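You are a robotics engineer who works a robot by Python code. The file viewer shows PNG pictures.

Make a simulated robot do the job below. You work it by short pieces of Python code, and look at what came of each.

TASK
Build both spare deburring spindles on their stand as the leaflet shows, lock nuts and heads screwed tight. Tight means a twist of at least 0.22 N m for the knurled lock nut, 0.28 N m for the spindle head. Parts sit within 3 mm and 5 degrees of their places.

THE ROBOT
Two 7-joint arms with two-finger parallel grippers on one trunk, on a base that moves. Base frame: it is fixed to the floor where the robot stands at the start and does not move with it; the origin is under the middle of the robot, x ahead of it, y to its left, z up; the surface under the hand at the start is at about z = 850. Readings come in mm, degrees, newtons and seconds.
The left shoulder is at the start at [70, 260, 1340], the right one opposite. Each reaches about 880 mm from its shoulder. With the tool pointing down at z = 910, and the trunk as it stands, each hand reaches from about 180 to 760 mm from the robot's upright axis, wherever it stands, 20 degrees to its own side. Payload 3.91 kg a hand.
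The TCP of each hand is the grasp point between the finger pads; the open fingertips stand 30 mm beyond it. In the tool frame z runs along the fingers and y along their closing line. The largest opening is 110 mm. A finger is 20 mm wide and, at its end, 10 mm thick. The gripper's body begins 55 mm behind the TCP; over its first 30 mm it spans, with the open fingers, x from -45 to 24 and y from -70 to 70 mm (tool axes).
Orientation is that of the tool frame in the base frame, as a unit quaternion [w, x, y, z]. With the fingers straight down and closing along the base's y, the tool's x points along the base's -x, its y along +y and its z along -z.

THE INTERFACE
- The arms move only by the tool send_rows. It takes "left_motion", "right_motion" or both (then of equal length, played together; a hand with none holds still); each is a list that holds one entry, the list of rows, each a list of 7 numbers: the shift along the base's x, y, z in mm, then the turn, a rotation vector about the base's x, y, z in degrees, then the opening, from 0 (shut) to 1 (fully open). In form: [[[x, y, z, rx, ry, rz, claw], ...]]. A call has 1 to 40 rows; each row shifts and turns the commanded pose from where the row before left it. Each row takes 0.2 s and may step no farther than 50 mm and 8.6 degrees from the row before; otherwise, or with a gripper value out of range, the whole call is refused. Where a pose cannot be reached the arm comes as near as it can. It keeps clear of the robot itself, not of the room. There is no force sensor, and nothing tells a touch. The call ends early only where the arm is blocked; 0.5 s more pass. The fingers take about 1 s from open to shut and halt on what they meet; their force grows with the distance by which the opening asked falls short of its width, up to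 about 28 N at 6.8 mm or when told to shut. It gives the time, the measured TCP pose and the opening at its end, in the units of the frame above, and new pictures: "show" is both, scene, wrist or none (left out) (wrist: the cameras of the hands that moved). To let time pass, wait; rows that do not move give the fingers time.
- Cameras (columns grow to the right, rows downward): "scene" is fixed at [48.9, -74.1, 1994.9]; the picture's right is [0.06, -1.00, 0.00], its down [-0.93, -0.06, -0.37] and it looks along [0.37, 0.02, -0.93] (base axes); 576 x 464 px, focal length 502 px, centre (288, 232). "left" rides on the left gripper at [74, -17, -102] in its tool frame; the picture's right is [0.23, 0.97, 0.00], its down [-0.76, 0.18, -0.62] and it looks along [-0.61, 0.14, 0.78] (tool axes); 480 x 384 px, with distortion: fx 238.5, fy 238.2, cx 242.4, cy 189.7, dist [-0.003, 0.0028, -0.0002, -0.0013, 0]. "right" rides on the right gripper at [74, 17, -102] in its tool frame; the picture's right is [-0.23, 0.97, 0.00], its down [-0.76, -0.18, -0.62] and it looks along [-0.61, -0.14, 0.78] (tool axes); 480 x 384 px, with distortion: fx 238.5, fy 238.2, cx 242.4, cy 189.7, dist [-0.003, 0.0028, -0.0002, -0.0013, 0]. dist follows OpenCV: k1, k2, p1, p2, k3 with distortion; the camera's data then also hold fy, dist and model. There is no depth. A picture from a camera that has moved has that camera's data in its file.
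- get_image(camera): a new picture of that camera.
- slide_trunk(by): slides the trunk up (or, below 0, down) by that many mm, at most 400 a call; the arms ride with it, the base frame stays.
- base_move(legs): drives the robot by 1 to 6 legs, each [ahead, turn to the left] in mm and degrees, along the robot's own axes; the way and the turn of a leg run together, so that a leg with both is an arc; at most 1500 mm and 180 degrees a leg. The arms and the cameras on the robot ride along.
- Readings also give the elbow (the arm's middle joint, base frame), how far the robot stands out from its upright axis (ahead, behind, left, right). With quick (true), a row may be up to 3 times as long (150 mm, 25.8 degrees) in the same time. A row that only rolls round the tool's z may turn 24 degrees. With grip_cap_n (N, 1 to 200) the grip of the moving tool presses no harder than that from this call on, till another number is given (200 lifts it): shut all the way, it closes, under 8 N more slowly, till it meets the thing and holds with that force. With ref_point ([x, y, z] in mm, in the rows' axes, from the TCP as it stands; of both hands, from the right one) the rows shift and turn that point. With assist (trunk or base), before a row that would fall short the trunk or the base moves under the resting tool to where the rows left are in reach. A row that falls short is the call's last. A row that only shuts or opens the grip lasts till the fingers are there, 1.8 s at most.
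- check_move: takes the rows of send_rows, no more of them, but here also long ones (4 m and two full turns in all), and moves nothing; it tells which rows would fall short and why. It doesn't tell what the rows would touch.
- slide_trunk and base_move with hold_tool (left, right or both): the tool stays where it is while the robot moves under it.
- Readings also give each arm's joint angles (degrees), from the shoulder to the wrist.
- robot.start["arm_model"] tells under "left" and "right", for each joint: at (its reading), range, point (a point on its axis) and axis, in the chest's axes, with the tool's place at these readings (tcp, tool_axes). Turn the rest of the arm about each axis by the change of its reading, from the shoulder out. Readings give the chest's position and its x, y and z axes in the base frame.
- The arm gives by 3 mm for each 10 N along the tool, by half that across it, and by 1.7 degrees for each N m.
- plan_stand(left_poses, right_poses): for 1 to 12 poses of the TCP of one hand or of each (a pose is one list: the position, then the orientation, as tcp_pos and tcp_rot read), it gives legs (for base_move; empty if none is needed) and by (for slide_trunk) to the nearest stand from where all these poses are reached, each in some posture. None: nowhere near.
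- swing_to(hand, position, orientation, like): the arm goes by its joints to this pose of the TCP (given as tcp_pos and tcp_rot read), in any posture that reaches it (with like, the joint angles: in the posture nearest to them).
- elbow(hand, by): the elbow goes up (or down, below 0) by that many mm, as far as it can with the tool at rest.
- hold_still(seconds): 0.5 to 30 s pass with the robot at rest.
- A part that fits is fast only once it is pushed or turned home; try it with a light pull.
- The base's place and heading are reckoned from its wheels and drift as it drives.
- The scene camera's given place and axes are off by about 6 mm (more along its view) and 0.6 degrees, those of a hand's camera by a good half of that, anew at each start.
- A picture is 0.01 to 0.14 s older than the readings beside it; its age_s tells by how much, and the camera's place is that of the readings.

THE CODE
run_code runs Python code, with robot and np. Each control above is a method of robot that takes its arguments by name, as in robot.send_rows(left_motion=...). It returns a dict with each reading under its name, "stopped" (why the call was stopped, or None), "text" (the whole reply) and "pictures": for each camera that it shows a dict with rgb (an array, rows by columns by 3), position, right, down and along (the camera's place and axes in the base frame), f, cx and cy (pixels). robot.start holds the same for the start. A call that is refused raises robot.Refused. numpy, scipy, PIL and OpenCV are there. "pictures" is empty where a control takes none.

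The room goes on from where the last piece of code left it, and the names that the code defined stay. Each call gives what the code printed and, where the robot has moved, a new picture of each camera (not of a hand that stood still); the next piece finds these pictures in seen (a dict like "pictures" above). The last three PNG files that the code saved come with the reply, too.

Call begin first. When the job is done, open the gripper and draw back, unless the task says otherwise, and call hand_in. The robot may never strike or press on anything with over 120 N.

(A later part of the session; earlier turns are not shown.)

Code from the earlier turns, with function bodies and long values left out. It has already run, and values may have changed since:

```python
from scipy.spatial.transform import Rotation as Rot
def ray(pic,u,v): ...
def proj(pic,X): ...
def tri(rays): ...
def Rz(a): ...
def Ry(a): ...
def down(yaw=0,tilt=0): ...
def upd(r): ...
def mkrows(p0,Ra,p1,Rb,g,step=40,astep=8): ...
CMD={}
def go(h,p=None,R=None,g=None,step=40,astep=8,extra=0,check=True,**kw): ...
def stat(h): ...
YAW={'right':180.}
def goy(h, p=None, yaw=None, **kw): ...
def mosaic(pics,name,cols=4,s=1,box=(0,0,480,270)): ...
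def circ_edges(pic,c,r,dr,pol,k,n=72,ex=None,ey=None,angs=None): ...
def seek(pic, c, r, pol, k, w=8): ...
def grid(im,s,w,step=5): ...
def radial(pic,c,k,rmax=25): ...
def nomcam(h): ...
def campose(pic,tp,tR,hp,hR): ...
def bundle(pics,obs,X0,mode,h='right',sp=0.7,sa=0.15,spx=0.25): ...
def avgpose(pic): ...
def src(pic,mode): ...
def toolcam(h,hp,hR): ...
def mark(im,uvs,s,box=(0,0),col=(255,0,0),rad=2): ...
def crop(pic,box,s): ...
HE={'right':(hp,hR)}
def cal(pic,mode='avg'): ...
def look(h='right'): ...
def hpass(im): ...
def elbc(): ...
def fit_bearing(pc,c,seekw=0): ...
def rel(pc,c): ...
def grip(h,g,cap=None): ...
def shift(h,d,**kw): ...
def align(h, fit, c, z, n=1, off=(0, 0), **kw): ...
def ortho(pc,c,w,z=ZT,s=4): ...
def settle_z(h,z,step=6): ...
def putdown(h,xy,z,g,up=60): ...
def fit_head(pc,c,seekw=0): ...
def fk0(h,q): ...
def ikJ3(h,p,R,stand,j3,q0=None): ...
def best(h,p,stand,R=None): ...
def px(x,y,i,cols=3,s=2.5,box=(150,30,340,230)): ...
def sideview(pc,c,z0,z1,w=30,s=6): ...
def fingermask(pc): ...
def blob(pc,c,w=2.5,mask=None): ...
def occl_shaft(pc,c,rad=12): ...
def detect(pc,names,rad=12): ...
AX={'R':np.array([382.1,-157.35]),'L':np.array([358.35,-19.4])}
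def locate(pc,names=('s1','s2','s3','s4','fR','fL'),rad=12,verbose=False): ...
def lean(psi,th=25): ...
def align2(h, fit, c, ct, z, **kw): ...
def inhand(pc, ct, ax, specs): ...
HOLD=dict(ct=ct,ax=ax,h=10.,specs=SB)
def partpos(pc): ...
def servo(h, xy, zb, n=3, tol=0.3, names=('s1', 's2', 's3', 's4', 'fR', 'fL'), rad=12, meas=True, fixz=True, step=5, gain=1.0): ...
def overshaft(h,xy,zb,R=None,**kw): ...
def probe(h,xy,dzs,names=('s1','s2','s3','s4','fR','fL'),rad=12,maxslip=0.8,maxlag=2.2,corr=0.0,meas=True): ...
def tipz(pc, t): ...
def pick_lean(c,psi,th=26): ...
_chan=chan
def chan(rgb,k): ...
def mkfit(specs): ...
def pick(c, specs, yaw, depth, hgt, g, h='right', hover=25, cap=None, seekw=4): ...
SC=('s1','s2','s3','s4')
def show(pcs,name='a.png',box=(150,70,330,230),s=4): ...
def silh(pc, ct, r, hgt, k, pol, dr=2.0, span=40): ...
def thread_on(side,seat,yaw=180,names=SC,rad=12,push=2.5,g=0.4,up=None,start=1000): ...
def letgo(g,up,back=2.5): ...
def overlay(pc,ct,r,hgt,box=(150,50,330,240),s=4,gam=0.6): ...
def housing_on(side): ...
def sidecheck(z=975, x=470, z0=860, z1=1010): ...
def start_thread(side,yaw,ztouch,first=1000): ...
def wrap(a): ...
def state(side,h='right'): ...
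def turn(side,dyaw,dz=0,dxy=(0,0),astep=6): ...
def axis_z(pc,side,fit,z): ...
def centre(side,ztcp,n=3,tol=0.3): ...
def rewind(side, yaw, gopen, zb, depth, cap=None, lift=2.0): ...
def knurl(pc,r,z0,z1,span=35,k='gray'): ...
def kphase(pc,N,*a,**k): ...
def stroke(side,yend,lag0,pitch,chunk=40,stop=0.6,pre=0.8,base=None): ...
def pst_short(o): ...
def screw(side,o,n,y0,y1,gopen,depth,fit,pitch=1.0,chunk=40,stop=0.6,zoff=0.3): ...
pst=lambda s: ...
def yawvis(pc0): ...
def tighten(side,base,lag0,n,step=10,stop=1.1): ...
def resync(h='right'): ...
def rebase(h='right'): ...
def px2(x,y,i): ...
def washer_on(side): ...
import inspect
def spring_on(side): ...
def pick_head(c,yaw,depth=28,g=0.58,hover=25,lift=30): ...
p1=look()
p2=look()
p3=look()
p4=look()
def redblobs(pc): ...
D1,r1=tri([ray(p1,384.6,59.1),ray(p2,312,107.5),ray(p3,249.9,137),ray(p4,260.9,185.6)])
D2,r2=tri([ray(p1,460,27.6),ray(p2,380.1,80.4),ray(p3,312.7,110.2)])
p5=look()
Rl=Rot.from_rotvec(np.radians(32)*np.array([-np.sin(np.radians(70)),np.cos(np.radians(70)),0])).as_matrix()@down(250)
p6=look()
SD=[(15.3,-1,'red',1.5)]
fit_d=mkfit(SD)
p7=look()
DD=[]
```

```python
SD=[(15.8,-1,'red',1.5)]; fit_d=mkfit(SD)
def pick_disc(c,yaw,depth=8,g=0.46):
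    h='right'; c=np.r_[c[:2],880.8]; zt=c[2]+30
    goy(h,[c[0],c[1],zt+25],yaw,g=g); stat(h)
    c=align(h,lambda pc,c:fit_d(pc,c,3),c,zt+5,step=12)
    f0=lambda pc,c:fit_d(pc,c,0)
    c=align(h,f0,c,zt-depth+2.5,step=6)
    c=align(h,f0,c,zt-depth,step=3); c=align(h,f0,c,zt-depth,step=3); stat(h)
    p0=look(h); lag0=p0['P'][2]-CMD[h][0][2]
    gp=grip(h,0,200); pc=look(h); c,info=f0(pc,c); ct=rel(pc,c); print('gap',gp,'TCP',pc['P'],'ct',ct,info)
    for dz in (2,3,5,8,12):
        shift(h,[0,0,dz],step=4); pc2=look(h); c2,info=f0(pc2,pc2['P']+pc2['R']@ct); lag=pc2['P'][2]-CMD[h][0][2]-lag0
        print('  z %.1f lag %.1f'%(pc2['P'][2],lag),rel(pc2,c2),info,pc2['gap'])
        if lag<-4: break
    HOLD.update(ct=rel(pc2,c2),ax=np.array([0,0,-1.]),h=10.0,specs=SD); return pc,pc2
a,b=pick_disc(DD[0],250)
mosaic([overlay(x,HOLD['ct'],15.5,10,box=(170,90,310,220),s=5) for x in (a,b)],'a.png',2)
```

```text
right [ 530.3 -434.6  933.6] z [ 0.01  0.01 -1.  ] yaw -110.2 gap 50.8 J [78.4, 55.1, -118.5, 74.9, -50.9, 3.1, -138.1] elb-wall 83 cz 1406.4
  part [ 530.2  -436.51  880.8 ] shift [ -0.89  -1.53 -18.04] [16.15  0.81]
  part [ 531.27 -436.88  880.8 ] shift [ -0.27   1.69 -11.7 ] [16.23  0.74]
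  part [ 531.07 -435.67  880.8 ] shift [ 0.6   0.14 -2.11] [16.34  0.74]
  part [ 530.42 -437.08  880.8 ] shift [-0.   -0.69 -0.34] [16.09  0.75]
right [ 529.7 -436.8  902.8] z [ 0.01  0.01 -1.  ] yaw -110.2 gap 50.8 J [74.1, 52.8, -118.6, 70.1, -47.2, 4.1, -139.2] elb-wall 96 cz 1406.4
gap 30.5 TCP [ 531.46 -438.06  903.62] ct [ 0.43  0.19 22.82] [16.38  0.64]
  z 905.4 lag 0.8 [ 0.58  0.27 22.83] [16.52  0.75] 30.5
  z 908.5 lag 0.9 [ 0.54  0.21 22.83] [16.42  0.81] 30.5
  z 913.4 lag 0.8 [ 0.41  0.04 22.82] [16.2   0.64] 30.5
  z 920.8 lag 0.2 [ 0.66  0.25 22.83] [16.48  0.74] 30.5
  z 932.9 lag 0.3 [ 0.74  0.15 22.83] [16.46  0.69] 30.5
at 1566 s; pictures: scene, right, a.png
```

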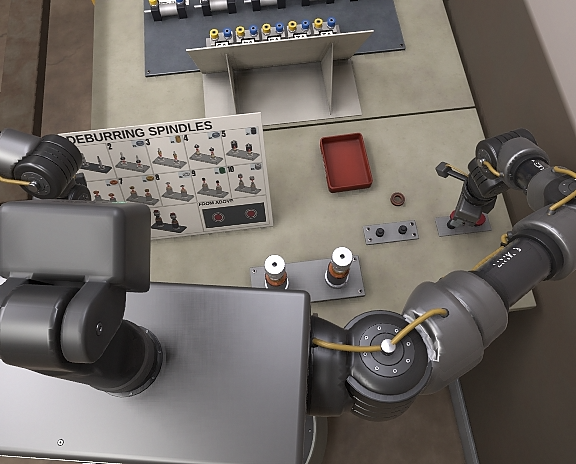

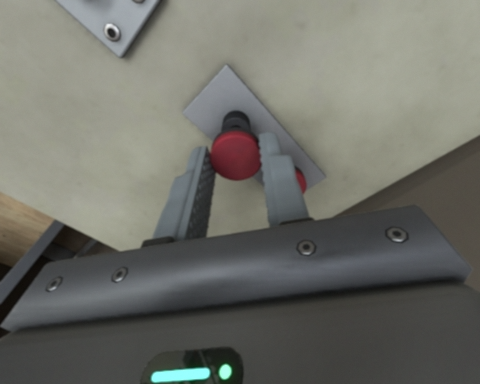

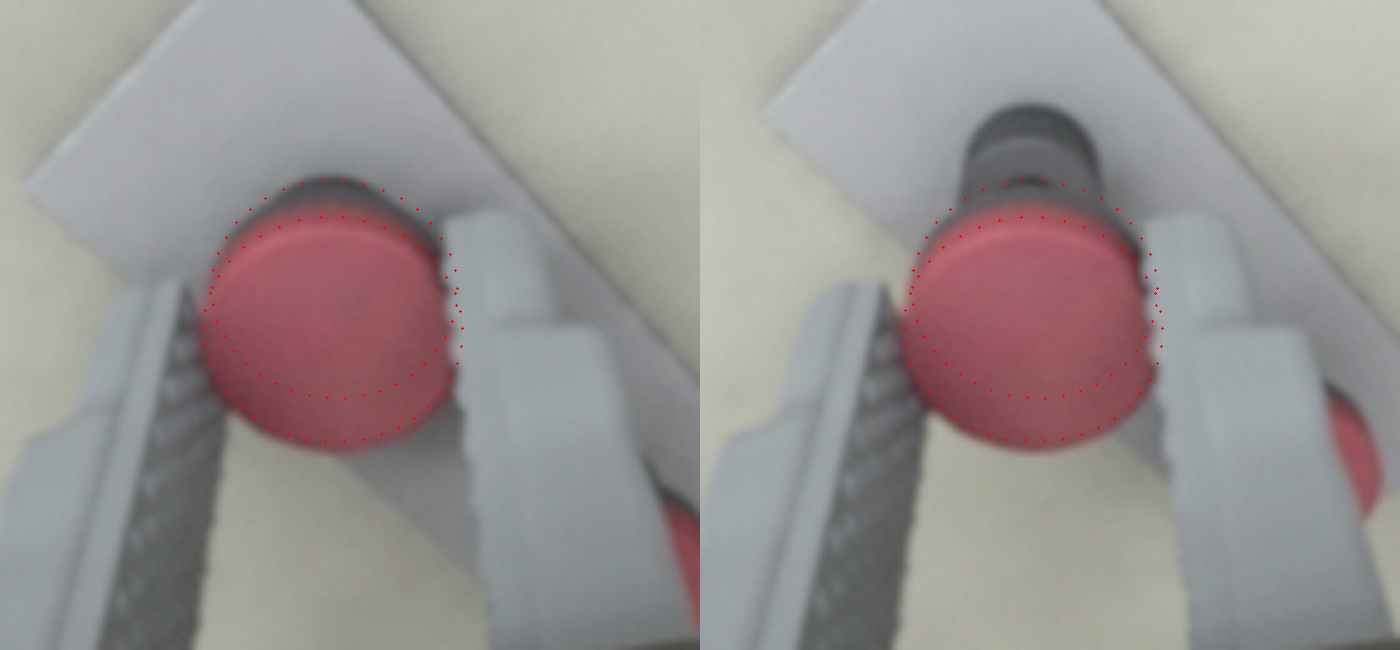

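```python
HOLD['ct']=np.array([-0.55,-0.15,22.83])
goy('right',[525,-400,990],240); stat('right')
goy('right',[500,-250,1060],200); stat('right')
goy('right',[470,-110,1085],180); stat('right')
goy('right',[420,-30,1085],180); stat('right')
goy('right',np.r_[AX['L'],1085],180); stat('right')
pc=locate(look(),SC,26); print(pc['nlm'],partpos(pc)); print(fit_head(pc,np.r_[AX['L'],1018.3],0))
show([pc],box=(150,50,330,230),s=5)
```

```text
right [ 524.7 -401.3  989.5] z [ 0.    0.01 -1.  ] yaw -120.3 gap 30.5 J [85.8, 58.1, -116.4, 87.9, -59.5, -1.0, -120.5] elb-wall 75 cz 1403.3
right [ 500.8 -250.8 1061.4] z [ 0.  0. -1.] yaw -160.4 gap 30.5 J [90.7, 49.4, -109.0, 112.8, -72.5, -6.8, -48.0] elb-wall 103 cz 1405.7
right [ 471.1 -108.2 1085.8] z [ 0.01 -0.   -1.  ] yaw 179.5 gap 30.5 J [91.3, 28.6, -110.9, 120.9, -72.0, -9.8, 0.4] elb-wall 205 cz 1433.2
right [ 420.1  -30.7 1085.4] z [ 0.01 -0.   -1.  ] yaw 179.4 gap 30.5 J [91.4, 14.2, -111.5, 126.4, -72.3, -11.7, 20.0] elb-wall 287 cz 1430.5
right [ 359.2  -18.3 1084.6] z [ 0.01 -0.   -1.  ] yaw 179.5 gap 30.5 J [92.3, 6.4, -115.1, 136.6, -71.3, -16.5, 36.9] elb-wall 335 cz 1429.7
1 [ 358.66  -18.43 1062.4 ]
(array([ 358.13,  -19.38, 1018.3 ]), [20.85, 0.47, 4.39, 0.49, 20.71, 0.5])
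at 1573 s; pictures: scene, right, a.png
```

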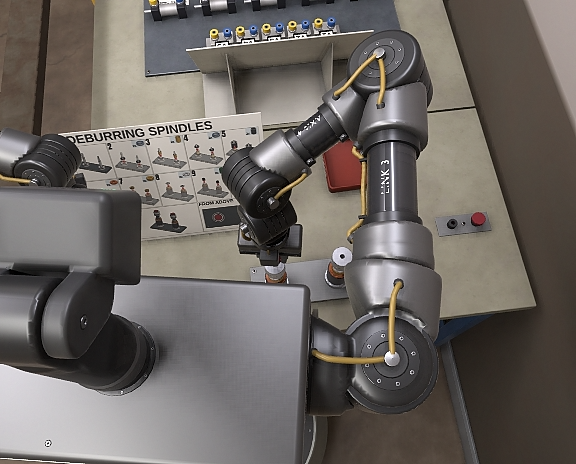

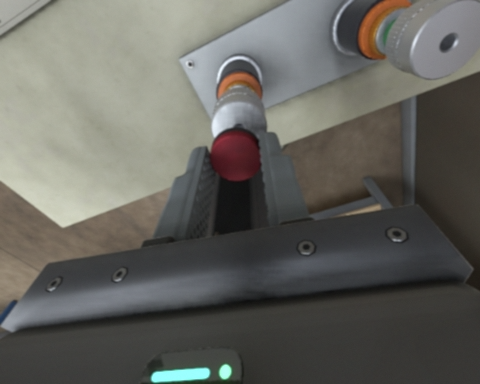

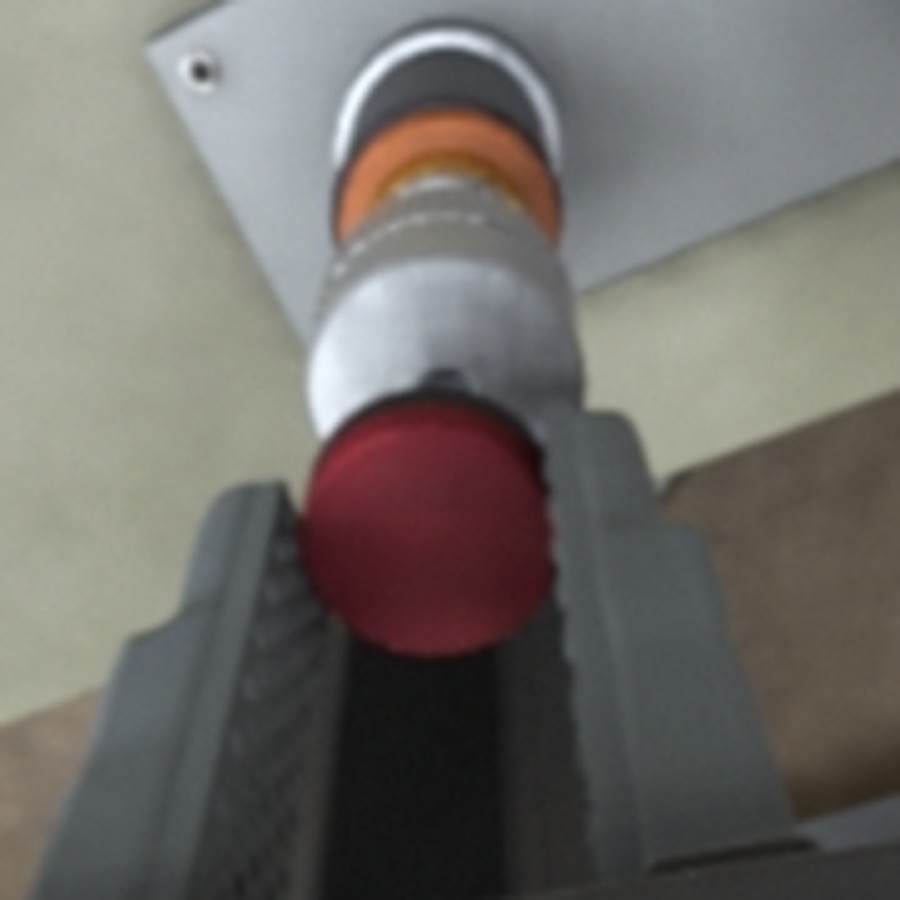

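```python
ct=HOLD['ct']
def disc_ct(pc,ct):
    R=pc['R']; c=pc['P']+R@ct; ex,ey=R[:,0],R[:,1]; hp_=HE['right'][0]; a0=np.degrees(np.arctan2(hp_[1],hp_[0])); out=[]
    for cc,ang,k in ((c+R[:,2]*5,a0,'red'),(c,a0+180,'red')):
        a,rr,s,ok,e=circ_edges(pc,cc,15.5,1.8,-1,k,ex=ex,ey=ey,angs=ang+np.linspace(-40,40,21)); out.append(np.median(rr[ok])-15.5)
    return ct[0]+(out[0]-out[1])/2/np.cos(np.radians(a0)),np.array(out)
print(disc_ct(pc,ct),disc_ct(b,ct))
mosaic([overlay(pc,ct,15.5,5,box=(190,110,290,200),s=8),overlay(pc,ct,15.5,10,box=(190,110,290,200),s=8)],'a.png',2)
resync()
pc=servo('right',AX['L'],1037,names=SC,n=4,tol=0.3,gain=0.7,meas=False,rad=26)
print(fit_head(pc,np.r_[AX['L'],1018.3],0))
```

```text
(np.float64(-0.7058420134514534), array([0.55, 0.85])) (np.float64(-0.36818431763997117), array([0.45, 0.1 ]))
resync -0.5110458921766678
  bottom z 1052.0 err [0.49 1.03] lm 1  lag [ 0.84  0.95 -0.13]
  bottom z 1036.9 err [-0.29 -0.58] lm 1  lag [ 0.39  0.06 -0.28]
  bottom z 1036.6 err [-0.27 -0.16] lm 1  lag [ 0.21  0.07 -0.71]
  bottom z 1036.9 err [-0.21 -0.12] lm 1  lag [ 0.07 -0.01 -0.79]
(array([ 357.62,  -19.14, 1018.3 ]), [20.9, 0.4, 2.33, 0.36, 20.84, 0.42])
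at 1575 s; pictures: scene, right, a.png
```

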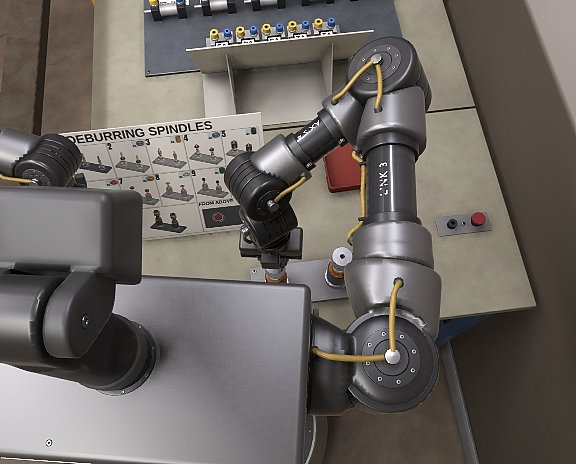

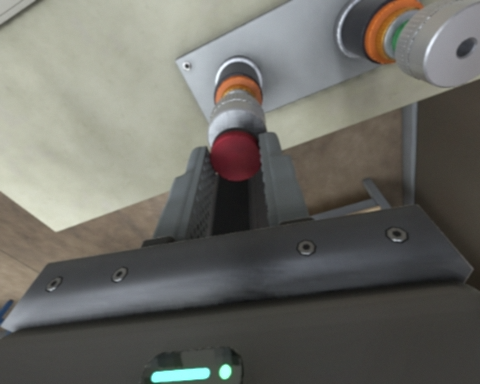

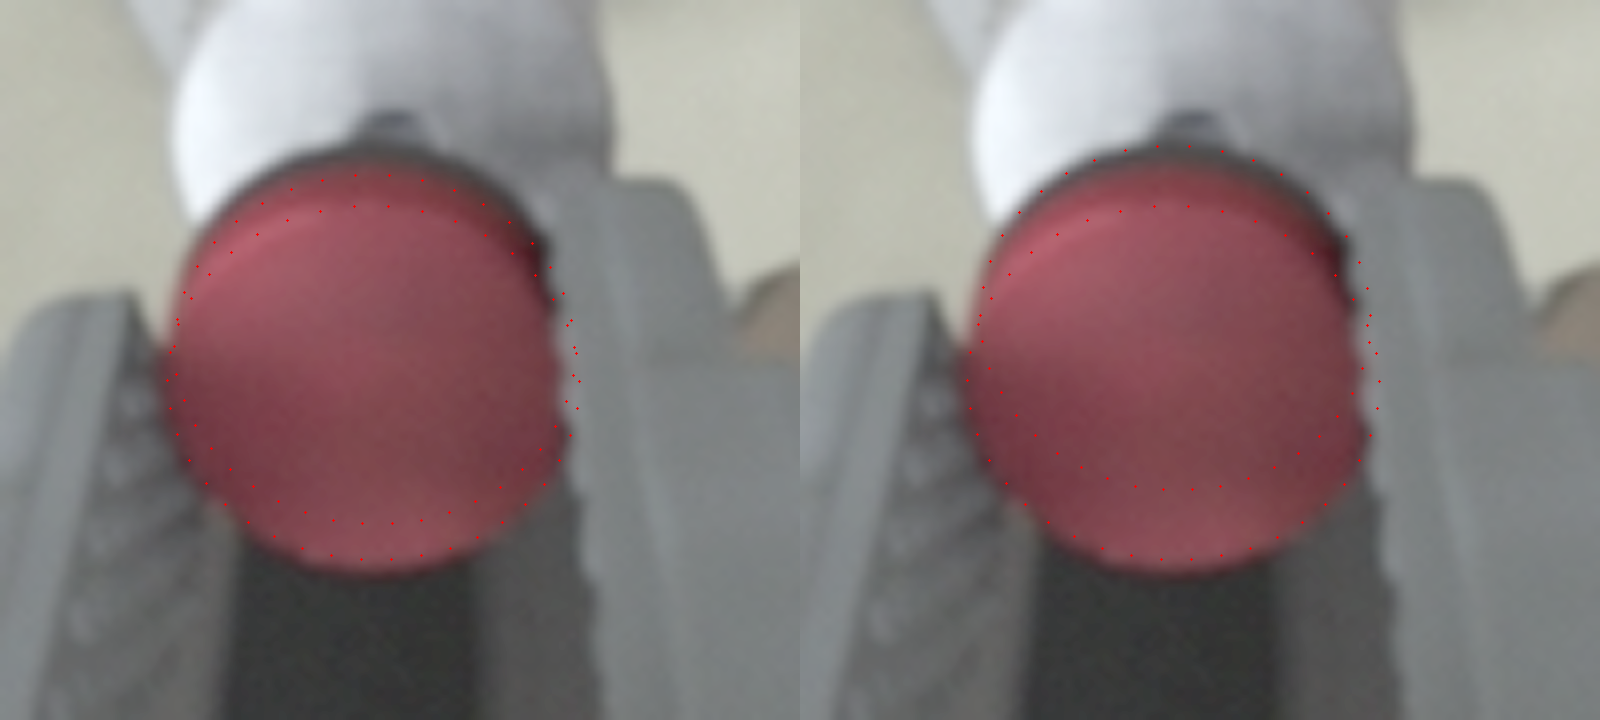

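```python
HOLD['ct']=np.array([-0.65,-0.2,22.83])
lagF=pc['P'][2]-CMD['right'][0][2]
pc,ok=probe('right',AX['L'],[1.5]*15,SC,rad=26,corr=0.3,meas=False,maxlag=2.0)
print(disc_ct(pc,HOLD['ct'])); show([pc],box=(170,70,310,200),s=6)
```

```text
bottom z 1036.1 err [-0.21  0.06] lm 1 slip [0. 0. 0.] lag 0.7 gap 30.5 
  bottom z 1034.8 err [-0.    0.36] lm 1 slip [0. 0. 0.] lag 0.9 gap 30.5 
  bottom z 1032.2 err [0.17 0.64] lm 1 slip [0. 0. 0.] lag -0.2 gap 30.5 
  bottom z 1030.1 err [-0.29  0.2 ] lm 1 slip [0. 0. 0.] lag -0.8 gap 30.5 
  bottom z 1029.2 err [-0.16 -0.12] lm 1 slip [0. 0. 0.] lag -0.2 gap 30.5 
  bottom z 1028.1 err [-0.4   0.13] lm 1 slip [0. 0. 0.] lag 0.2 gap 30.5 
  bottom z 1026.5 err [-0.27 -0.22] lm 1 slip [0. 0. 0.] lag 0.0 gap 30.5 
  bottom z 1025.2 err [-0.31  0.05] lm 1 slip [0. 0. 0.] lag 0.3 gap 30.5 
  bottom z 1024.3 err [-0.26 -0.27] lm 1 slip [0. 0. 0.] lag 0.9 gap 30.5 
  bottom z 1022.2 err [-0.18  0.02] lm 1 slip [0. 0. 0.] lag 0.3 gap 30.5 
  bottom z 1021.0 err [-0.   -0.26] lm 1 slip [0. 0. 0.] lag 0.6 gap 30.5 
  bottom z 1019.6 err [-0.05 -0.29] lm 1 slip [0. 0. 0.] lag 0.7 gap 30.5 
  bottom z 1018.9 err [ 0.11 -0.26] lm 1 slip [0. 0. 0.] lag 1.4 gap 30.5 
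  bottom z 1019.4 err [-0.07 -0.29] lm 1 slip [0. 0. 0.] lag 3.5 gap 30.5 
  -> contact
(np.float64(-0.6759736689085756), array([0.6 , 0.65]))
at 1583 s; pictures: scene, right, a.png
```

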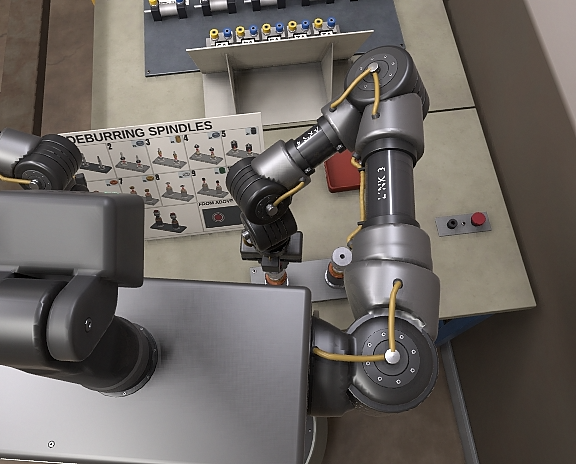

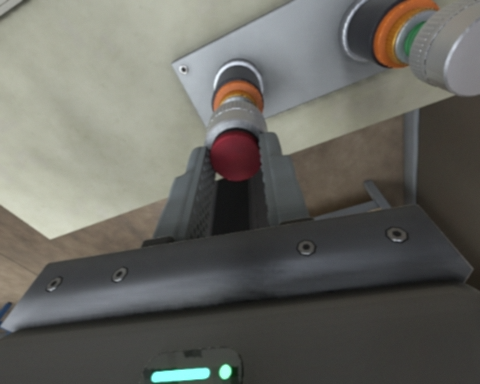

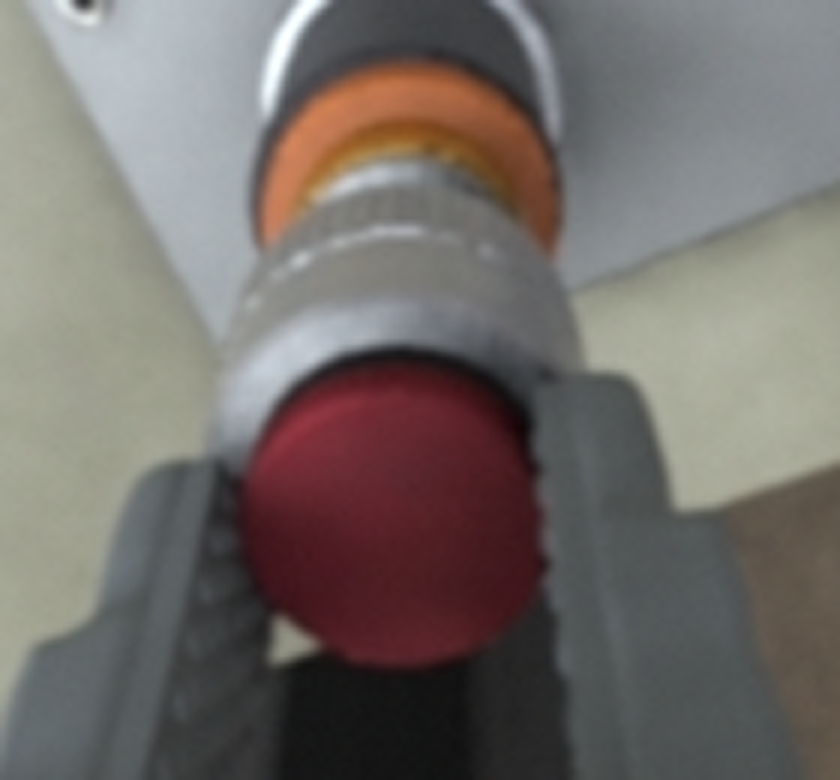

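```python
def zs(side):
    s=state(side); print('  bottom %.1f lag %.1f err'%(s['zb'],s['lagz']-lagF),s['e'],'ctx %.2f'%disc_ct(s['pc'],HOLD['ct'])[0],s['gap']); return s
for dz in (-1.5,-1.5):
    shift('right',[0,0,dz],check=False); s=zs('L')
for dz in (5.5,1.5,1.5,1.0):
    shift('right',[0,0,dz],check=False,step=3); s=zs('L')
```

```text
bottom 1019.2 lag 4.8 err [-0.19 -0.34] ctx -0.73 30.5
  !! off by [ 0.15 -0.8   5.86] [-0.11 -0.57 -0.23]
  bottom 1018.7 lag 5.7 err [-0.22 -0.03] ctx -0.73 30.5
  bottom 1018.9 lag 0.5 err [ 0.03 -0.22] ctx -0.70 30.5
  bottom 1019.2 lag -0.7 err [-0.16 -0.24] ctx -0.70 30.5
  bottom 1020.6 lag -0.8 err [-0.28 -0.15] ctx -0.68 30.5
  bottom 1021.8 lag -0.6 err [-0.34 -0.14] ctx -0.70 30.5
at 1586 s; pictures: scene, right
```

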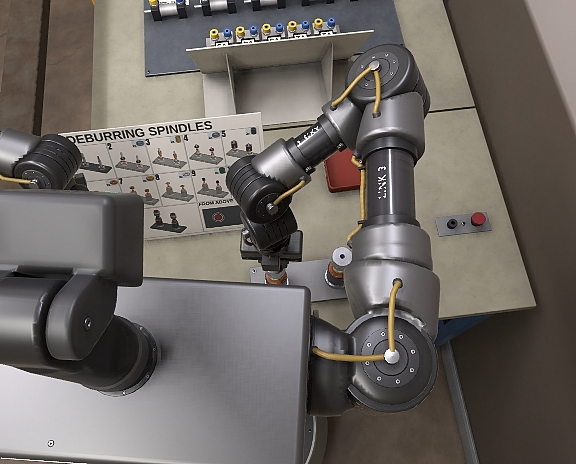

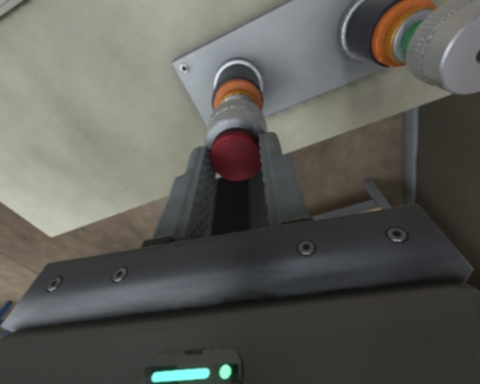

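```python
shift('right',[0,0,-3],check=False,step=2); s=zs('L'); shift('right',[0,0,-2],check=False,step=2); s=zs('L'); base=s['lagy']
for i in range(6):
    s=turn('L',-20,astep=5.001); print('  yaw %.0f twist %.2f bottom %.1f lag %.1f'%(YAW['right'],s['lagy']-base,s['zb'],s['lagz']-lagF),s['e'],s['gap'])
    if s['lagy']-base>0.5: break
for dz in (2,1.5,1.5):
    shift('right',[0,0,dz],check=False,step=3); s=zs('L')
```

```text
bottom 1019.8 lag 0.4 err [-0.3  -0.17] ctx -0.68 30.5
  bottom 1018.7 lag 1.3 err [-0.38 -0.36] ctx -0.73 30.5
  yaw 160 twist 0.36 bottom 1018.7 lag 1.3 [-0.37  0.28] 30.5
  yaw 140 twist 0.33 bottom 1018.4 lag 0.9 [-0.33  0.29] 30.5
  yaw 120 twist 0.08 bottom 1018.2 lag 0.8 [-0.45 -0.16] 30.5
  yaw 100 twist 0.00 bottom 1018.7 lag 1.3 [-0.    0.42] 30.5
  yaw 80 twist 0.29 bottom 1018.8 lag 1.4 [-0.   -0.38] 30.5
  yaw 60 twist 0.11 bottom 1018.7 lag 1.3 [ 0.27 -0.38] 30.5
  bottom 1018.9 lag -0.5 err [ 0.35 -0.33] ctx -0.39 30.5
  bottom 1021.5 lag 0.6 err [ 0.48 -0.15] ctx -0.36 30.5
  bottom 1021.9 lag -0.5 err [0.4  0.33] ctx -0.42 30.5
at 1596 s; pictures: scene, right
```

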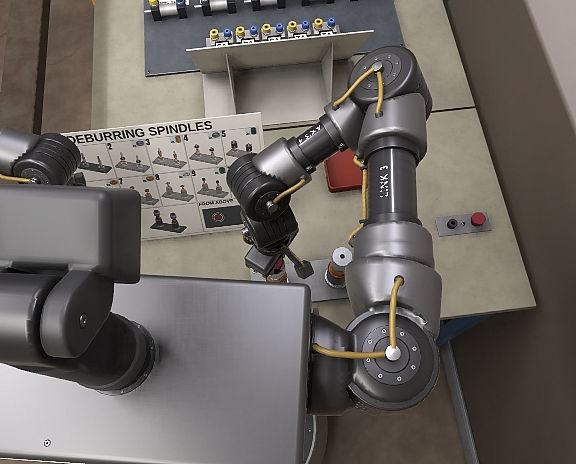

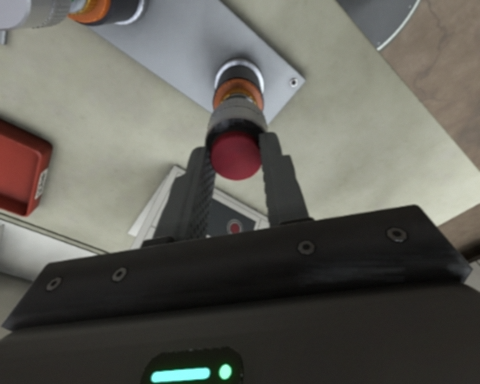

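```python
for i in range(3): s=turn('L',40,astep=6)
shift('right',[0,0,-3],check=False,step=2); s=zs('L'); shift('right',[0,0,-2],check=False,step=2); s=zs('L')
b=letgo(0.5,1082,back=1.3); c=look()
goy('right',[440,-60,1082],185); stat('right')
def sidecheck2(z=1020,x=490,z0=965,z1=1045,lean=42,w=35,s=9):
    out=[]
    goy('right',[x,-130,1082],190,g=0.9)
    go('right',[x,-130,z+30],Rz(10)@Ry(15)@down(180))
    go('right',[x,-140,z],Rz(10)@Ry(lean)@down(180)); out.append(look()); stat('right')
    go('right',[x-15,-105,z],Rz(-25)@Ry(lean)@down(180)); out.insert(0,look()); stat('right')
    go('right',[x,-130,z+40],Rz(10)@Ry(20)@down(180)); go('right',[x,-130,1082],down(190)); YAW['right']=190
    mosaic([sideview(out[0],AX['L'],z0,z1,w,s),sideview(out[1],AX['R'],z0,z1,w,s)],'a.png',2)
    print([o['position'] for o in out]); return out
show([b,c],'b.png')
o=sidecheck2(z=1035,x=480,lean=42)
```

```text
bottom 1020.5 lag 1.1 err [-0.1  -0.13] ctx -0.73 30.5
  bottom 1018.5 lag 1.1 err [-0.3  -0.28] ctx -0.73 30.5
right [ 441.5  -59.7 1080.7] z [ 0.01  0.   -1.  ] yaw -175.1 gap 54.4 J [93.0, 19.3, -115.1, 124.2, -68.3, -11.2, 6.6] elb-wall 256 cz 1431.6
right [ 481.3 -140.1 1035.3] z [-0.65 -0.12 -0.75] yaw -170.0 gap 98.7 J [88.9, 9.3, -135.0, 74.5, -74.1, 43.3, -44.7] elb-wall 313 cz 1427.0
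right [ 466.7 -105.6 1034.8] z [-0.6   0.27 -0.75] yaw 155.0 gap 98.7 J [82.1, 26.2, -114.4, 84.3, -68.0, 36.6, -9.2] elb-wall 217 cz 1427.2
[array([ 567.75, -174.93, 1063.17]), array([ 604.13, -138.61, 1062.51])]
at 1614 s; pictures: scene, right, b.png, a.png
```

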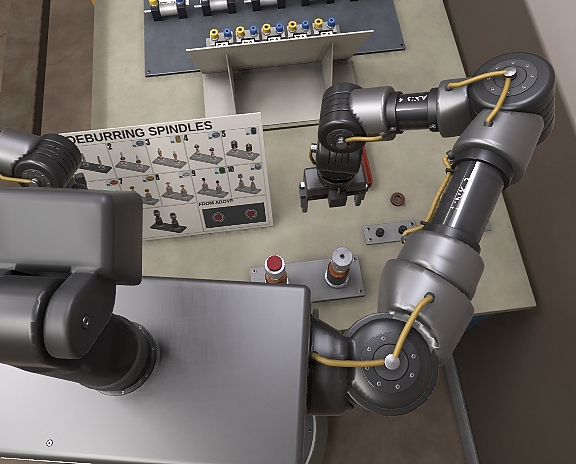

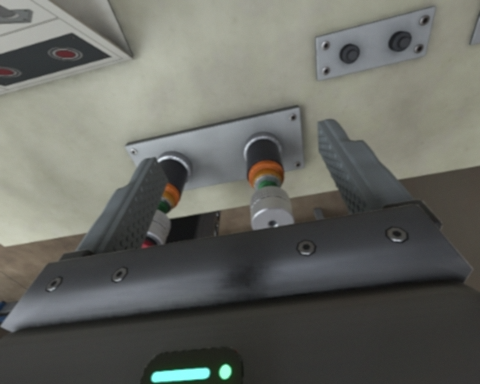

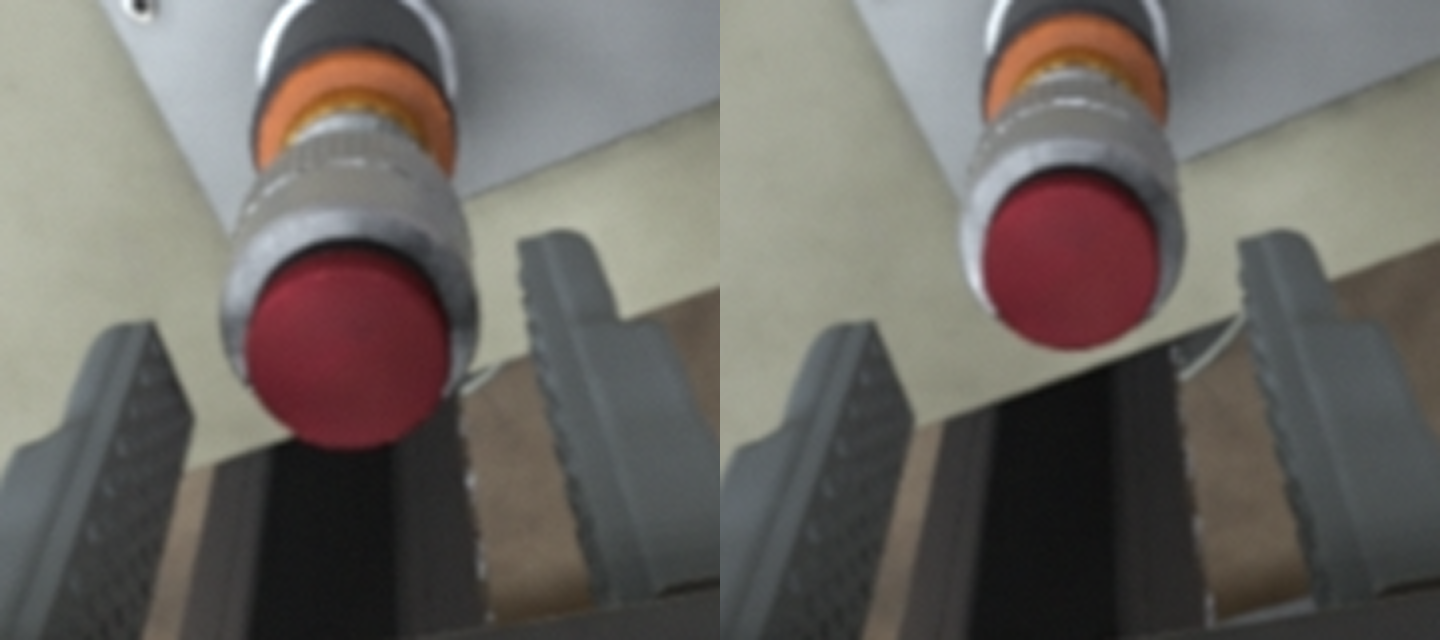

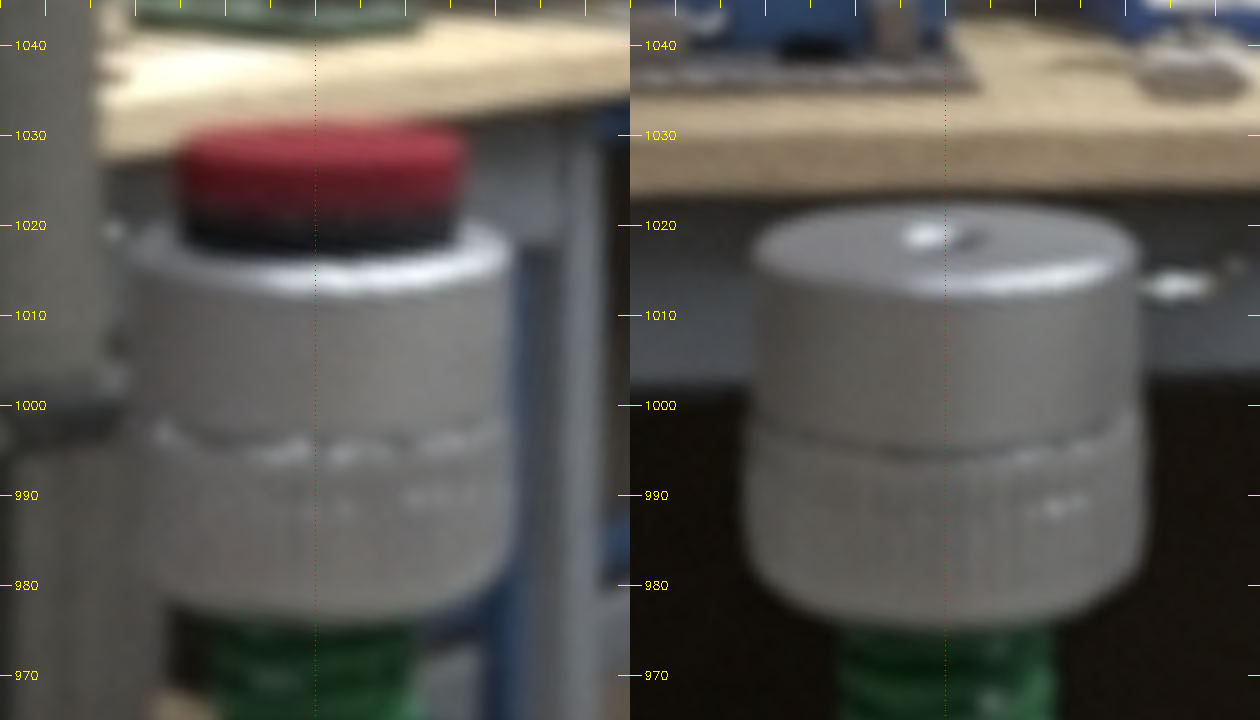

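```python
goy('right',[510,-250,1060],200,g=0.46); stat('right')
goy('right',[535,-400,985],235); stat('right')
goy('right',[540,-460,955],240); stat('right')
rows=mkrows(CMD['right'][0],CMD['right'][1],np.array([541,-495,900.]),CMD['right'][1],0.46,20,8)
print(robot.check_move(right_motion=[rows])['text'])
pc=look(); print(fit_d(pc,np.r_[DD[1][:2],880.8],3))
```

```text
right [ 509.1 -249.3 1060.9] z [ 0.01 -0.   -1.  ] yaw -160.0 gap 50.6 J [94.6, 45.8, -120.5, 109.7, -63.1, -6.3, -49.0] elb-wall 116 cz 1427.1
right [ 536.1 -398.2  985.9] z [ 0.01  0.01 -1.  ] yaw -124.7 gap 50.6 J [88.6, 54.1, -126.0, 84.9, -52.4, 2.5, -114.1] elb-wall 85 cz 1415.4
right [ 540.7 -460.7  956.4] z [ 0.01  0.01 -1.  ] yaw -120.0 gap 50.6 J [84.5, 54.7, -126.1, 72.1, -49.6, 8.9, -129.2] elb-wall 85 cz 1405.8
every row is in reach
(array([ 541.84, -495.78,  880.8 ]), array([16.81,  0.62]))
at 1618 s; pictures: scene, right
```

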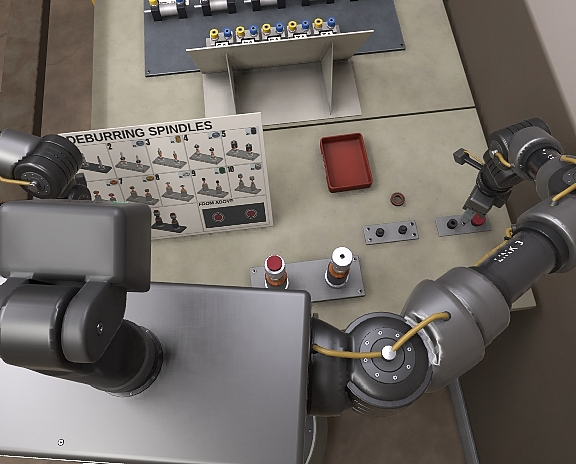

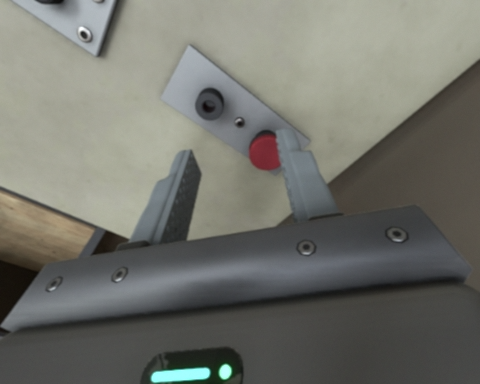

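```python
a,b=pick_disc(DD[1],245)
ct=np.array([-0.5,-0.2,HOLD['ct'][2]]); print(disc_ct(a,ct),disc_ct(b,ct))
mosaic([overlay(x,ct,15.5,10,box=(170,90,310,220),s=5) for x in (a,b)],'a.png',2)
```

```text
right [ 542.  -494.4  937.4] z [ 0.    0.01 -1.  ] yaw -114.8 gap 50.6 J [79.4, 53.5, -124.2, 61.8, -48.1, 13.3, -140.7] elb-wall 88 cz 1408.2
  part [ 540.94 -495.4   880.8 ] shift [ -1.08  -1.64 -21.82] [16.32  0.86]
  part [ 540.88 -495.78  880.8 ] shift [-0.76 -0.39 -8.75] [16.15  0.76]
  part [ 540.53 -495.66  880.8 ] shift [ 0.18  0.49 -2.6 ] [16.11  0.76]
  part [ 541.03 -495.68  880.8 ] shift [-0.    0.35  0.64] [16.43  0.71]
right [ 541.7 -495.8  901.7] z [ 0.01  0.01 -1.  ] yaw -114.9 gap 50.6 J [74.0, 50.5, -124.1, 55.7, -44.0, 15.3, -141.0] elb-wall 101 cz 1407.8
gap 30.4 TCP [ 540.62 -496.02  901.71] ct [ 0.14 -0.1  20.91] [16.01  0.64]
  z 904.1 lag 0.1 [ 0.73  0.3  20.91] [16.48  0.64] 30.4
  z 907.4 lag 0.3 [ 0.69  0.34 20.91] [16.5   0.72] 30.4
  z 912.7 lag 0.6 [ 0.73  0.35 20.91] [16.49  0.71] 30.4
  z 920.4 lag 0.4 [ 0.8   0.19 20.91] [16.45  0.69] 30.4
  z 932.5 lag 0.4 [ 0.82  0.06 20.91] [16.36  0.67] 30.4
(np.float64(-0.47402633109142445), array([0.3 , 0.25])) (np.float64(-0.37013165545712223), array([0.35, 0.1 ]))
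at 1626 s; pictures: scene, right, a.png
```

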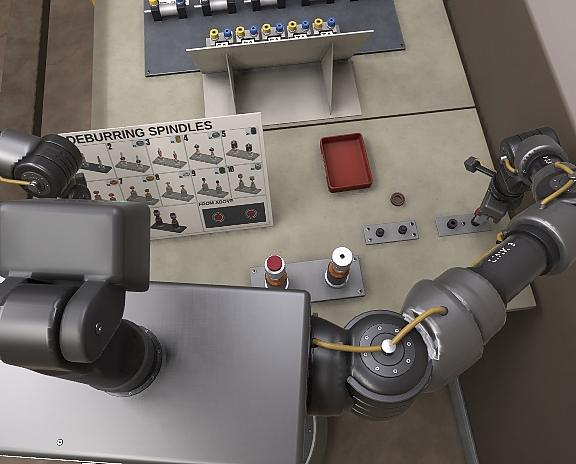

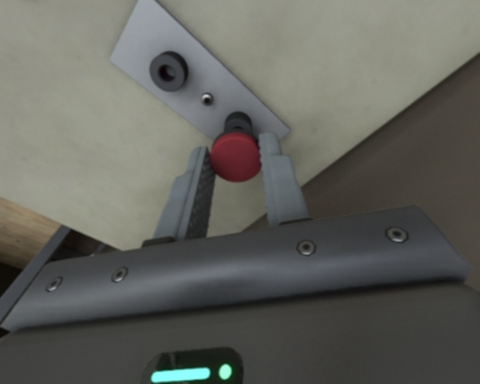

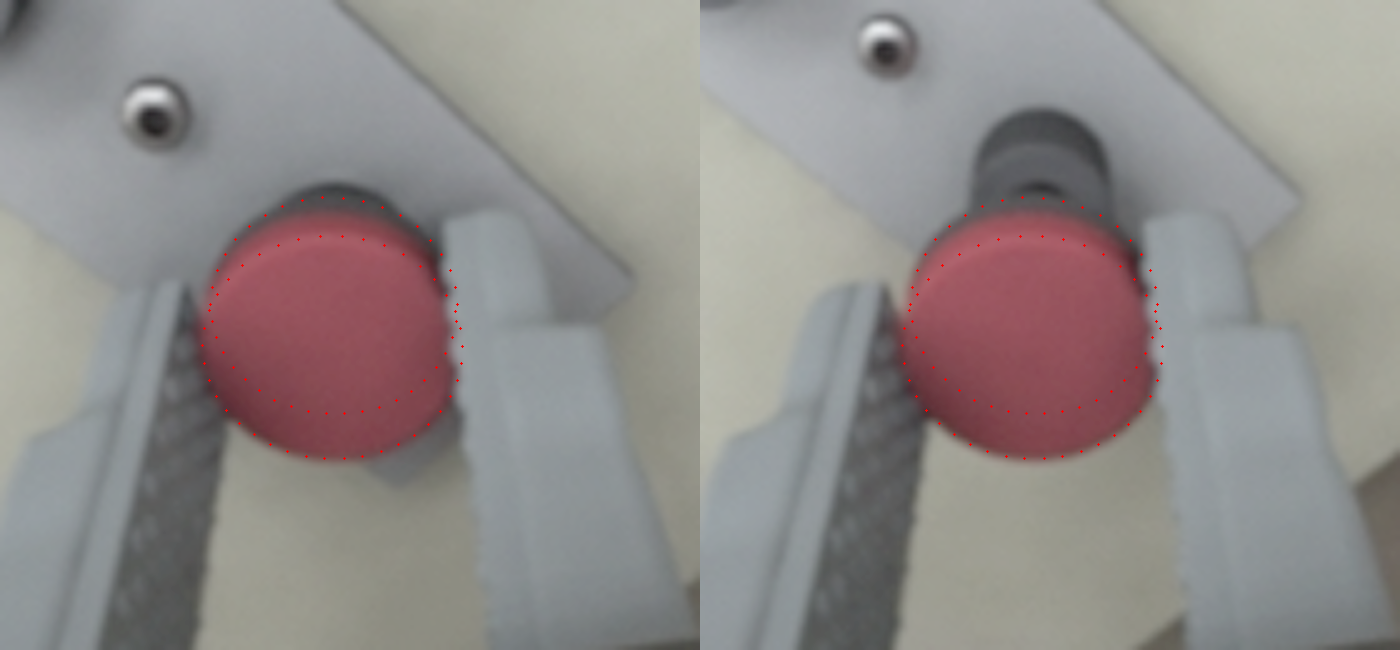

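```python
HOLD['ct']=np.array([-0.55,-0.2,20.91])
goy('right',[535,-440,975],240); stat('right')
goy('right',[525,-370,1005],230); stat('right')
goy('right',[500,-250,1065],200); stat('right')
goy('right',[460,-175,1085],180); stat('right')
goy('right',np.r_[AX['R'],1079],180); stat('right')
pc=locate(look(),SC,26); print(pc['nlm'],partpos(pc),disc_ct(pc,HOLD['ct'])); print(fit_head(pc,np.r_[AX['R'],1018.7],0))
pc=servo('right',AX['R'],1037,names=SC,n=5,tol=0.3,gain=0.7,meas=False,rad=26); a=pc
lagF=pc['P'][2]-CMD['right'][0][2]
pc,ok=probe('right',AX['R'],[1.5]*15,SC,rad=26,corr=0.3,meas=False,maxlag=2.0)
print(disc_ct(pc,HOLD['ct'])); show([a,pc],box=(170,70,310,200),s=5)
```

```text
right [ 535.5 -438.8  975.4] z [ 0.01  0.   -1.  ] yaw -119.8 gap 30.4 J [84.7, 57.0, -120.0, 78.5, -55.1, 3.6, -127.4] elb-wall 75 cz 1407.8
right [ 527.8 -370.6 1002.8] z [ 0.  0. -1.] yaw -129.9 gap 30.4 J [86.6, 56.2, -115.1, 92.1, -61.9, -2.9, -105.2] elb-wall 81 cz 1407.9
right [ 501.6 -250.7 1062.8] z [ 0.01 -0.   -1.  ] yaw -160.1 gap 30.4 J [92.3, 49.1, -110.6, 113.2, -71.9, -6.4, -47.6] elb-wall 106 cz 1405.9
right [ 462.1 -176.8 1082.3] z [ 0.  0. -1.] yaw 180.0 gap 30.4 J [92.6, 39.6, -114.1, 123.2, -69.8, -10.6, -9.6] elb-wall 143 cz 1431.6
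right [ 383.5 -158.3 1076.8] z [ 0.  0. -1.] yaw -180.0 gap 30.4 J [94.6, 35.4, -119.6, 140.3, -69.2, -18.0, 9.7] elb-wall 165 cz 1418.9
3 [ 383.01 -158.68 1056.3 ] (np.float64(-0.44610532436569783), array([0.45, 0.25]))
(array([ 380.84, -157.17, 1018.7 ]), [20.63, 0.5, 17.05, 0.4, 20.63, 0.47])
  bottom z 1046.3 err [ 1.11 -0.98] lm 3  lag [ 1.6  -1.18 -1.78]
  bottom z 1037.0 err [-0.3   0.52] lm 3  lag [ 0.98 -0.38 -1.78]
  bottom z 1037.2 err [-0.4   0.96] lm 3  lag [ 0.65  0.42 -1.61]
  bottom z 1037.2 err [ 0.89 -0.01] lm 3  lag [ 1.65  0.14 -1.42]
  bottom z 1037.1 err [ 0.35 -0.06] lm 3  lag [ 1.73  0.06 -1.36]
  bottom z 1036.9 err [ 0.13 -0.15] lm 3  lag [ 1.77 -0.07 -1.44]
  bottom z 1035.6 err [-0.29 -0.03] lm 3 slip [0. 0. 0.] lag 0.2 gap 30.4 
  bottom z 1034.4 err [-0.32 -0.13] lm 3 slip [0. 0. 0.] lag 0.6 gap 30.4 
  bottom z 1033.4 err [-0.07 -0.06] lm 3 slip [0. 0. 0.] lag 1.0 gap 30.4 
  bottom z 1031.7 err [-0.13 -0.1 ] lm 3 slip [0. 0. 0.] lag 0.8 gap 30.4 
  bottom z 1030.4 err [0.11 0.01] lm 3 slip [0. 0. 0.] lag 1.1 gap 30.4 
  bottom z 1028.8 err [-0.02 -0.29] lm 3 slip [0. 0. 0.] lag 0.9 gap 30.4 
  bottom z 1027.2 err [ 0.06 -0.16] lm 3 slip [0. 0. 0.] lag 0.9 gap 30.4 
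  bottom z 1025.9 err [ 0.13 -0.2 ] lm 3 slip [0. 0. 0.] lag 1.0 gap 30.4 
  bottom z 1024.7 err [ 0.   -0.14] lm 3 slip [0. 0. 0.] lag 1.4 gap 30.4 
  bottom z 1022.6 err [-0.16  0.49] lm 3 slip [0. 0. 0.] lag 0.7 gap 30.4 
  bottom z 1021.7 err [0.05 0.33] lm 3 slip [0. 0. 0.] lag 1.3 gap 30.4 
  bottom z 1020.4 err [-0.01  0.23] lm 3 slip [0. 0. 0.] lag 1.6 gap 30.4 
  bottom z 1018.9 err [-0.01  0.21] lm 3 slip [0. 0. 0.] lag 1.6 gap 30.4 
  bottom z 1018.9 err [0.07 0.19] lm 3 slip [0. 0. 0.] lag 3.1 gap 30.4 
  -> contact
(np.float64(-0.44610532436569783), array([0.5, 0.3]))
at 1642 s; pictures: scene, right, a.png
```

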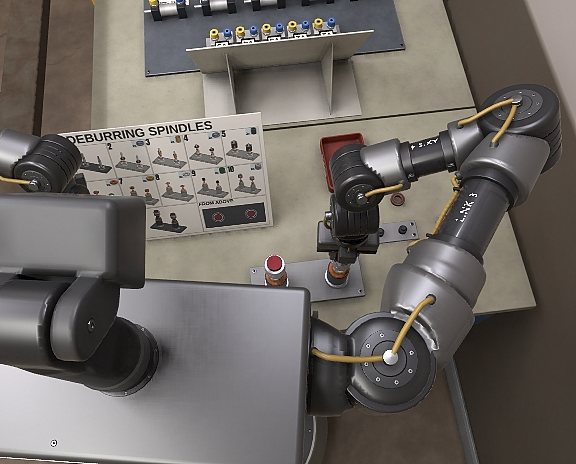

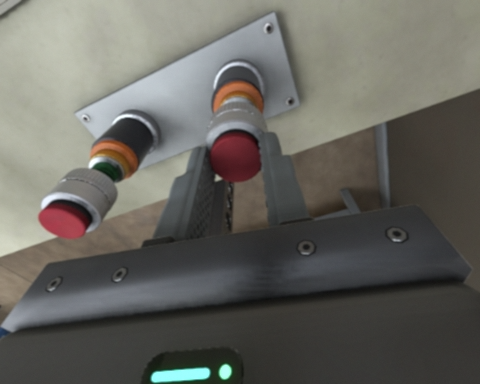

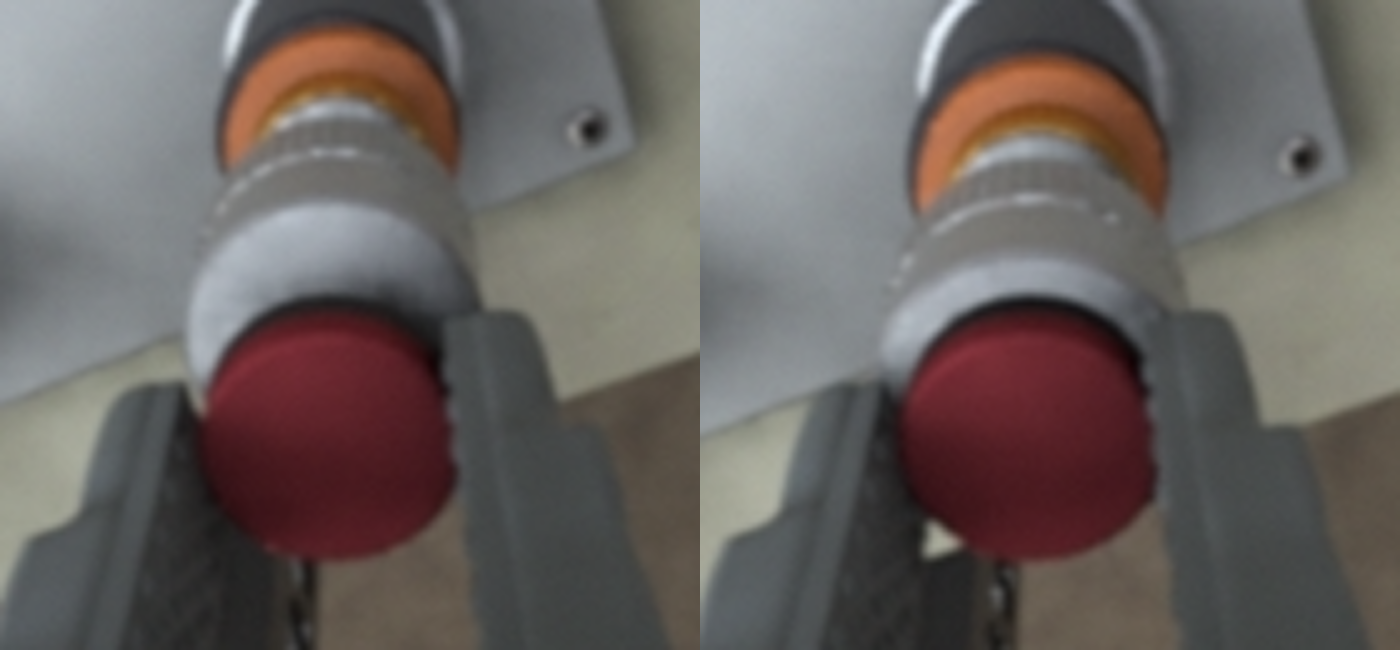

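```python
for dz in (-1.5,-1.5):
    shift('right',[0,0,dz],check=False); s=zs('R')
shift('right',[0,0,3.0],check=False,step=3); s=zs('R')
b=letgo(0.5,1078,back=1.6); c=look(); stat('right')
goy('right',[450,-150,1080],185); stat('right')
o=sidecheck2(z=1035,x=480,lean=42,z0=850,z1=1040,w=45,s=6)
mosaic([sideview(o[0],AX['L'],965,1045,35,9),sideview(o[1],AX['R'],965,1045,35,9)],'b.png',2)
```

```text
bottom 1019.0 lag 4.6 err [-0.02  0.24] ctx -0.42 30.4
  !! off by [ 0.49 -0.89  4.93] [-0.11 -0.57  0.11]
  bottom 1018.9 lag 6.0 err [-0.07  0.25] ctx -0.45 30.4
  bottom 1019.1 lag 3.2 err [0.11 0.29] ctx -0.45 30.4
right [ 381.  -158.9 1078.1] z [ 0.01 -0.   -1.  ] yaw -179.9 gap 55.0 J [94.0, 35.4, -118.9, 141.0, -70.1, -18.8, 10.7] elb-wall 166 cz 1420.5
right [ 448.7 -148.6 1080.9] z [ 0.01 -0.   -1.  ] yaw -175.0 gap 55.0 J [94.9, 34.9, -115.4, 127.2, -69.4, -10.5, -6.3] elb-wall 166 cz 1419.4
right [ 480.6 -139.1 1034.2] z [-0.65 -0.12 -0.75] yaw -169.7 gap 98.6 J [91.5, 10.0, -135.1, 77.4, -73.8, 44.5, -43.6] elb-wall 306 cz 1408.4
right [ 465.2 -103.8 1033.3] z [-0.6   0.28 -0.75] yaw 155.0 gap 98.6 J [84.4, 27.2, -114.6, 87.1, -67.4, 37.7, -7.1] elb-wall 209 cz 1408.4
[array([ 566.83, -174.54, 1061.49]), array([ 603.67, -138.49, 1061.95])]
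at 1654 s; pictures: scene, right, a.png, b.png
```

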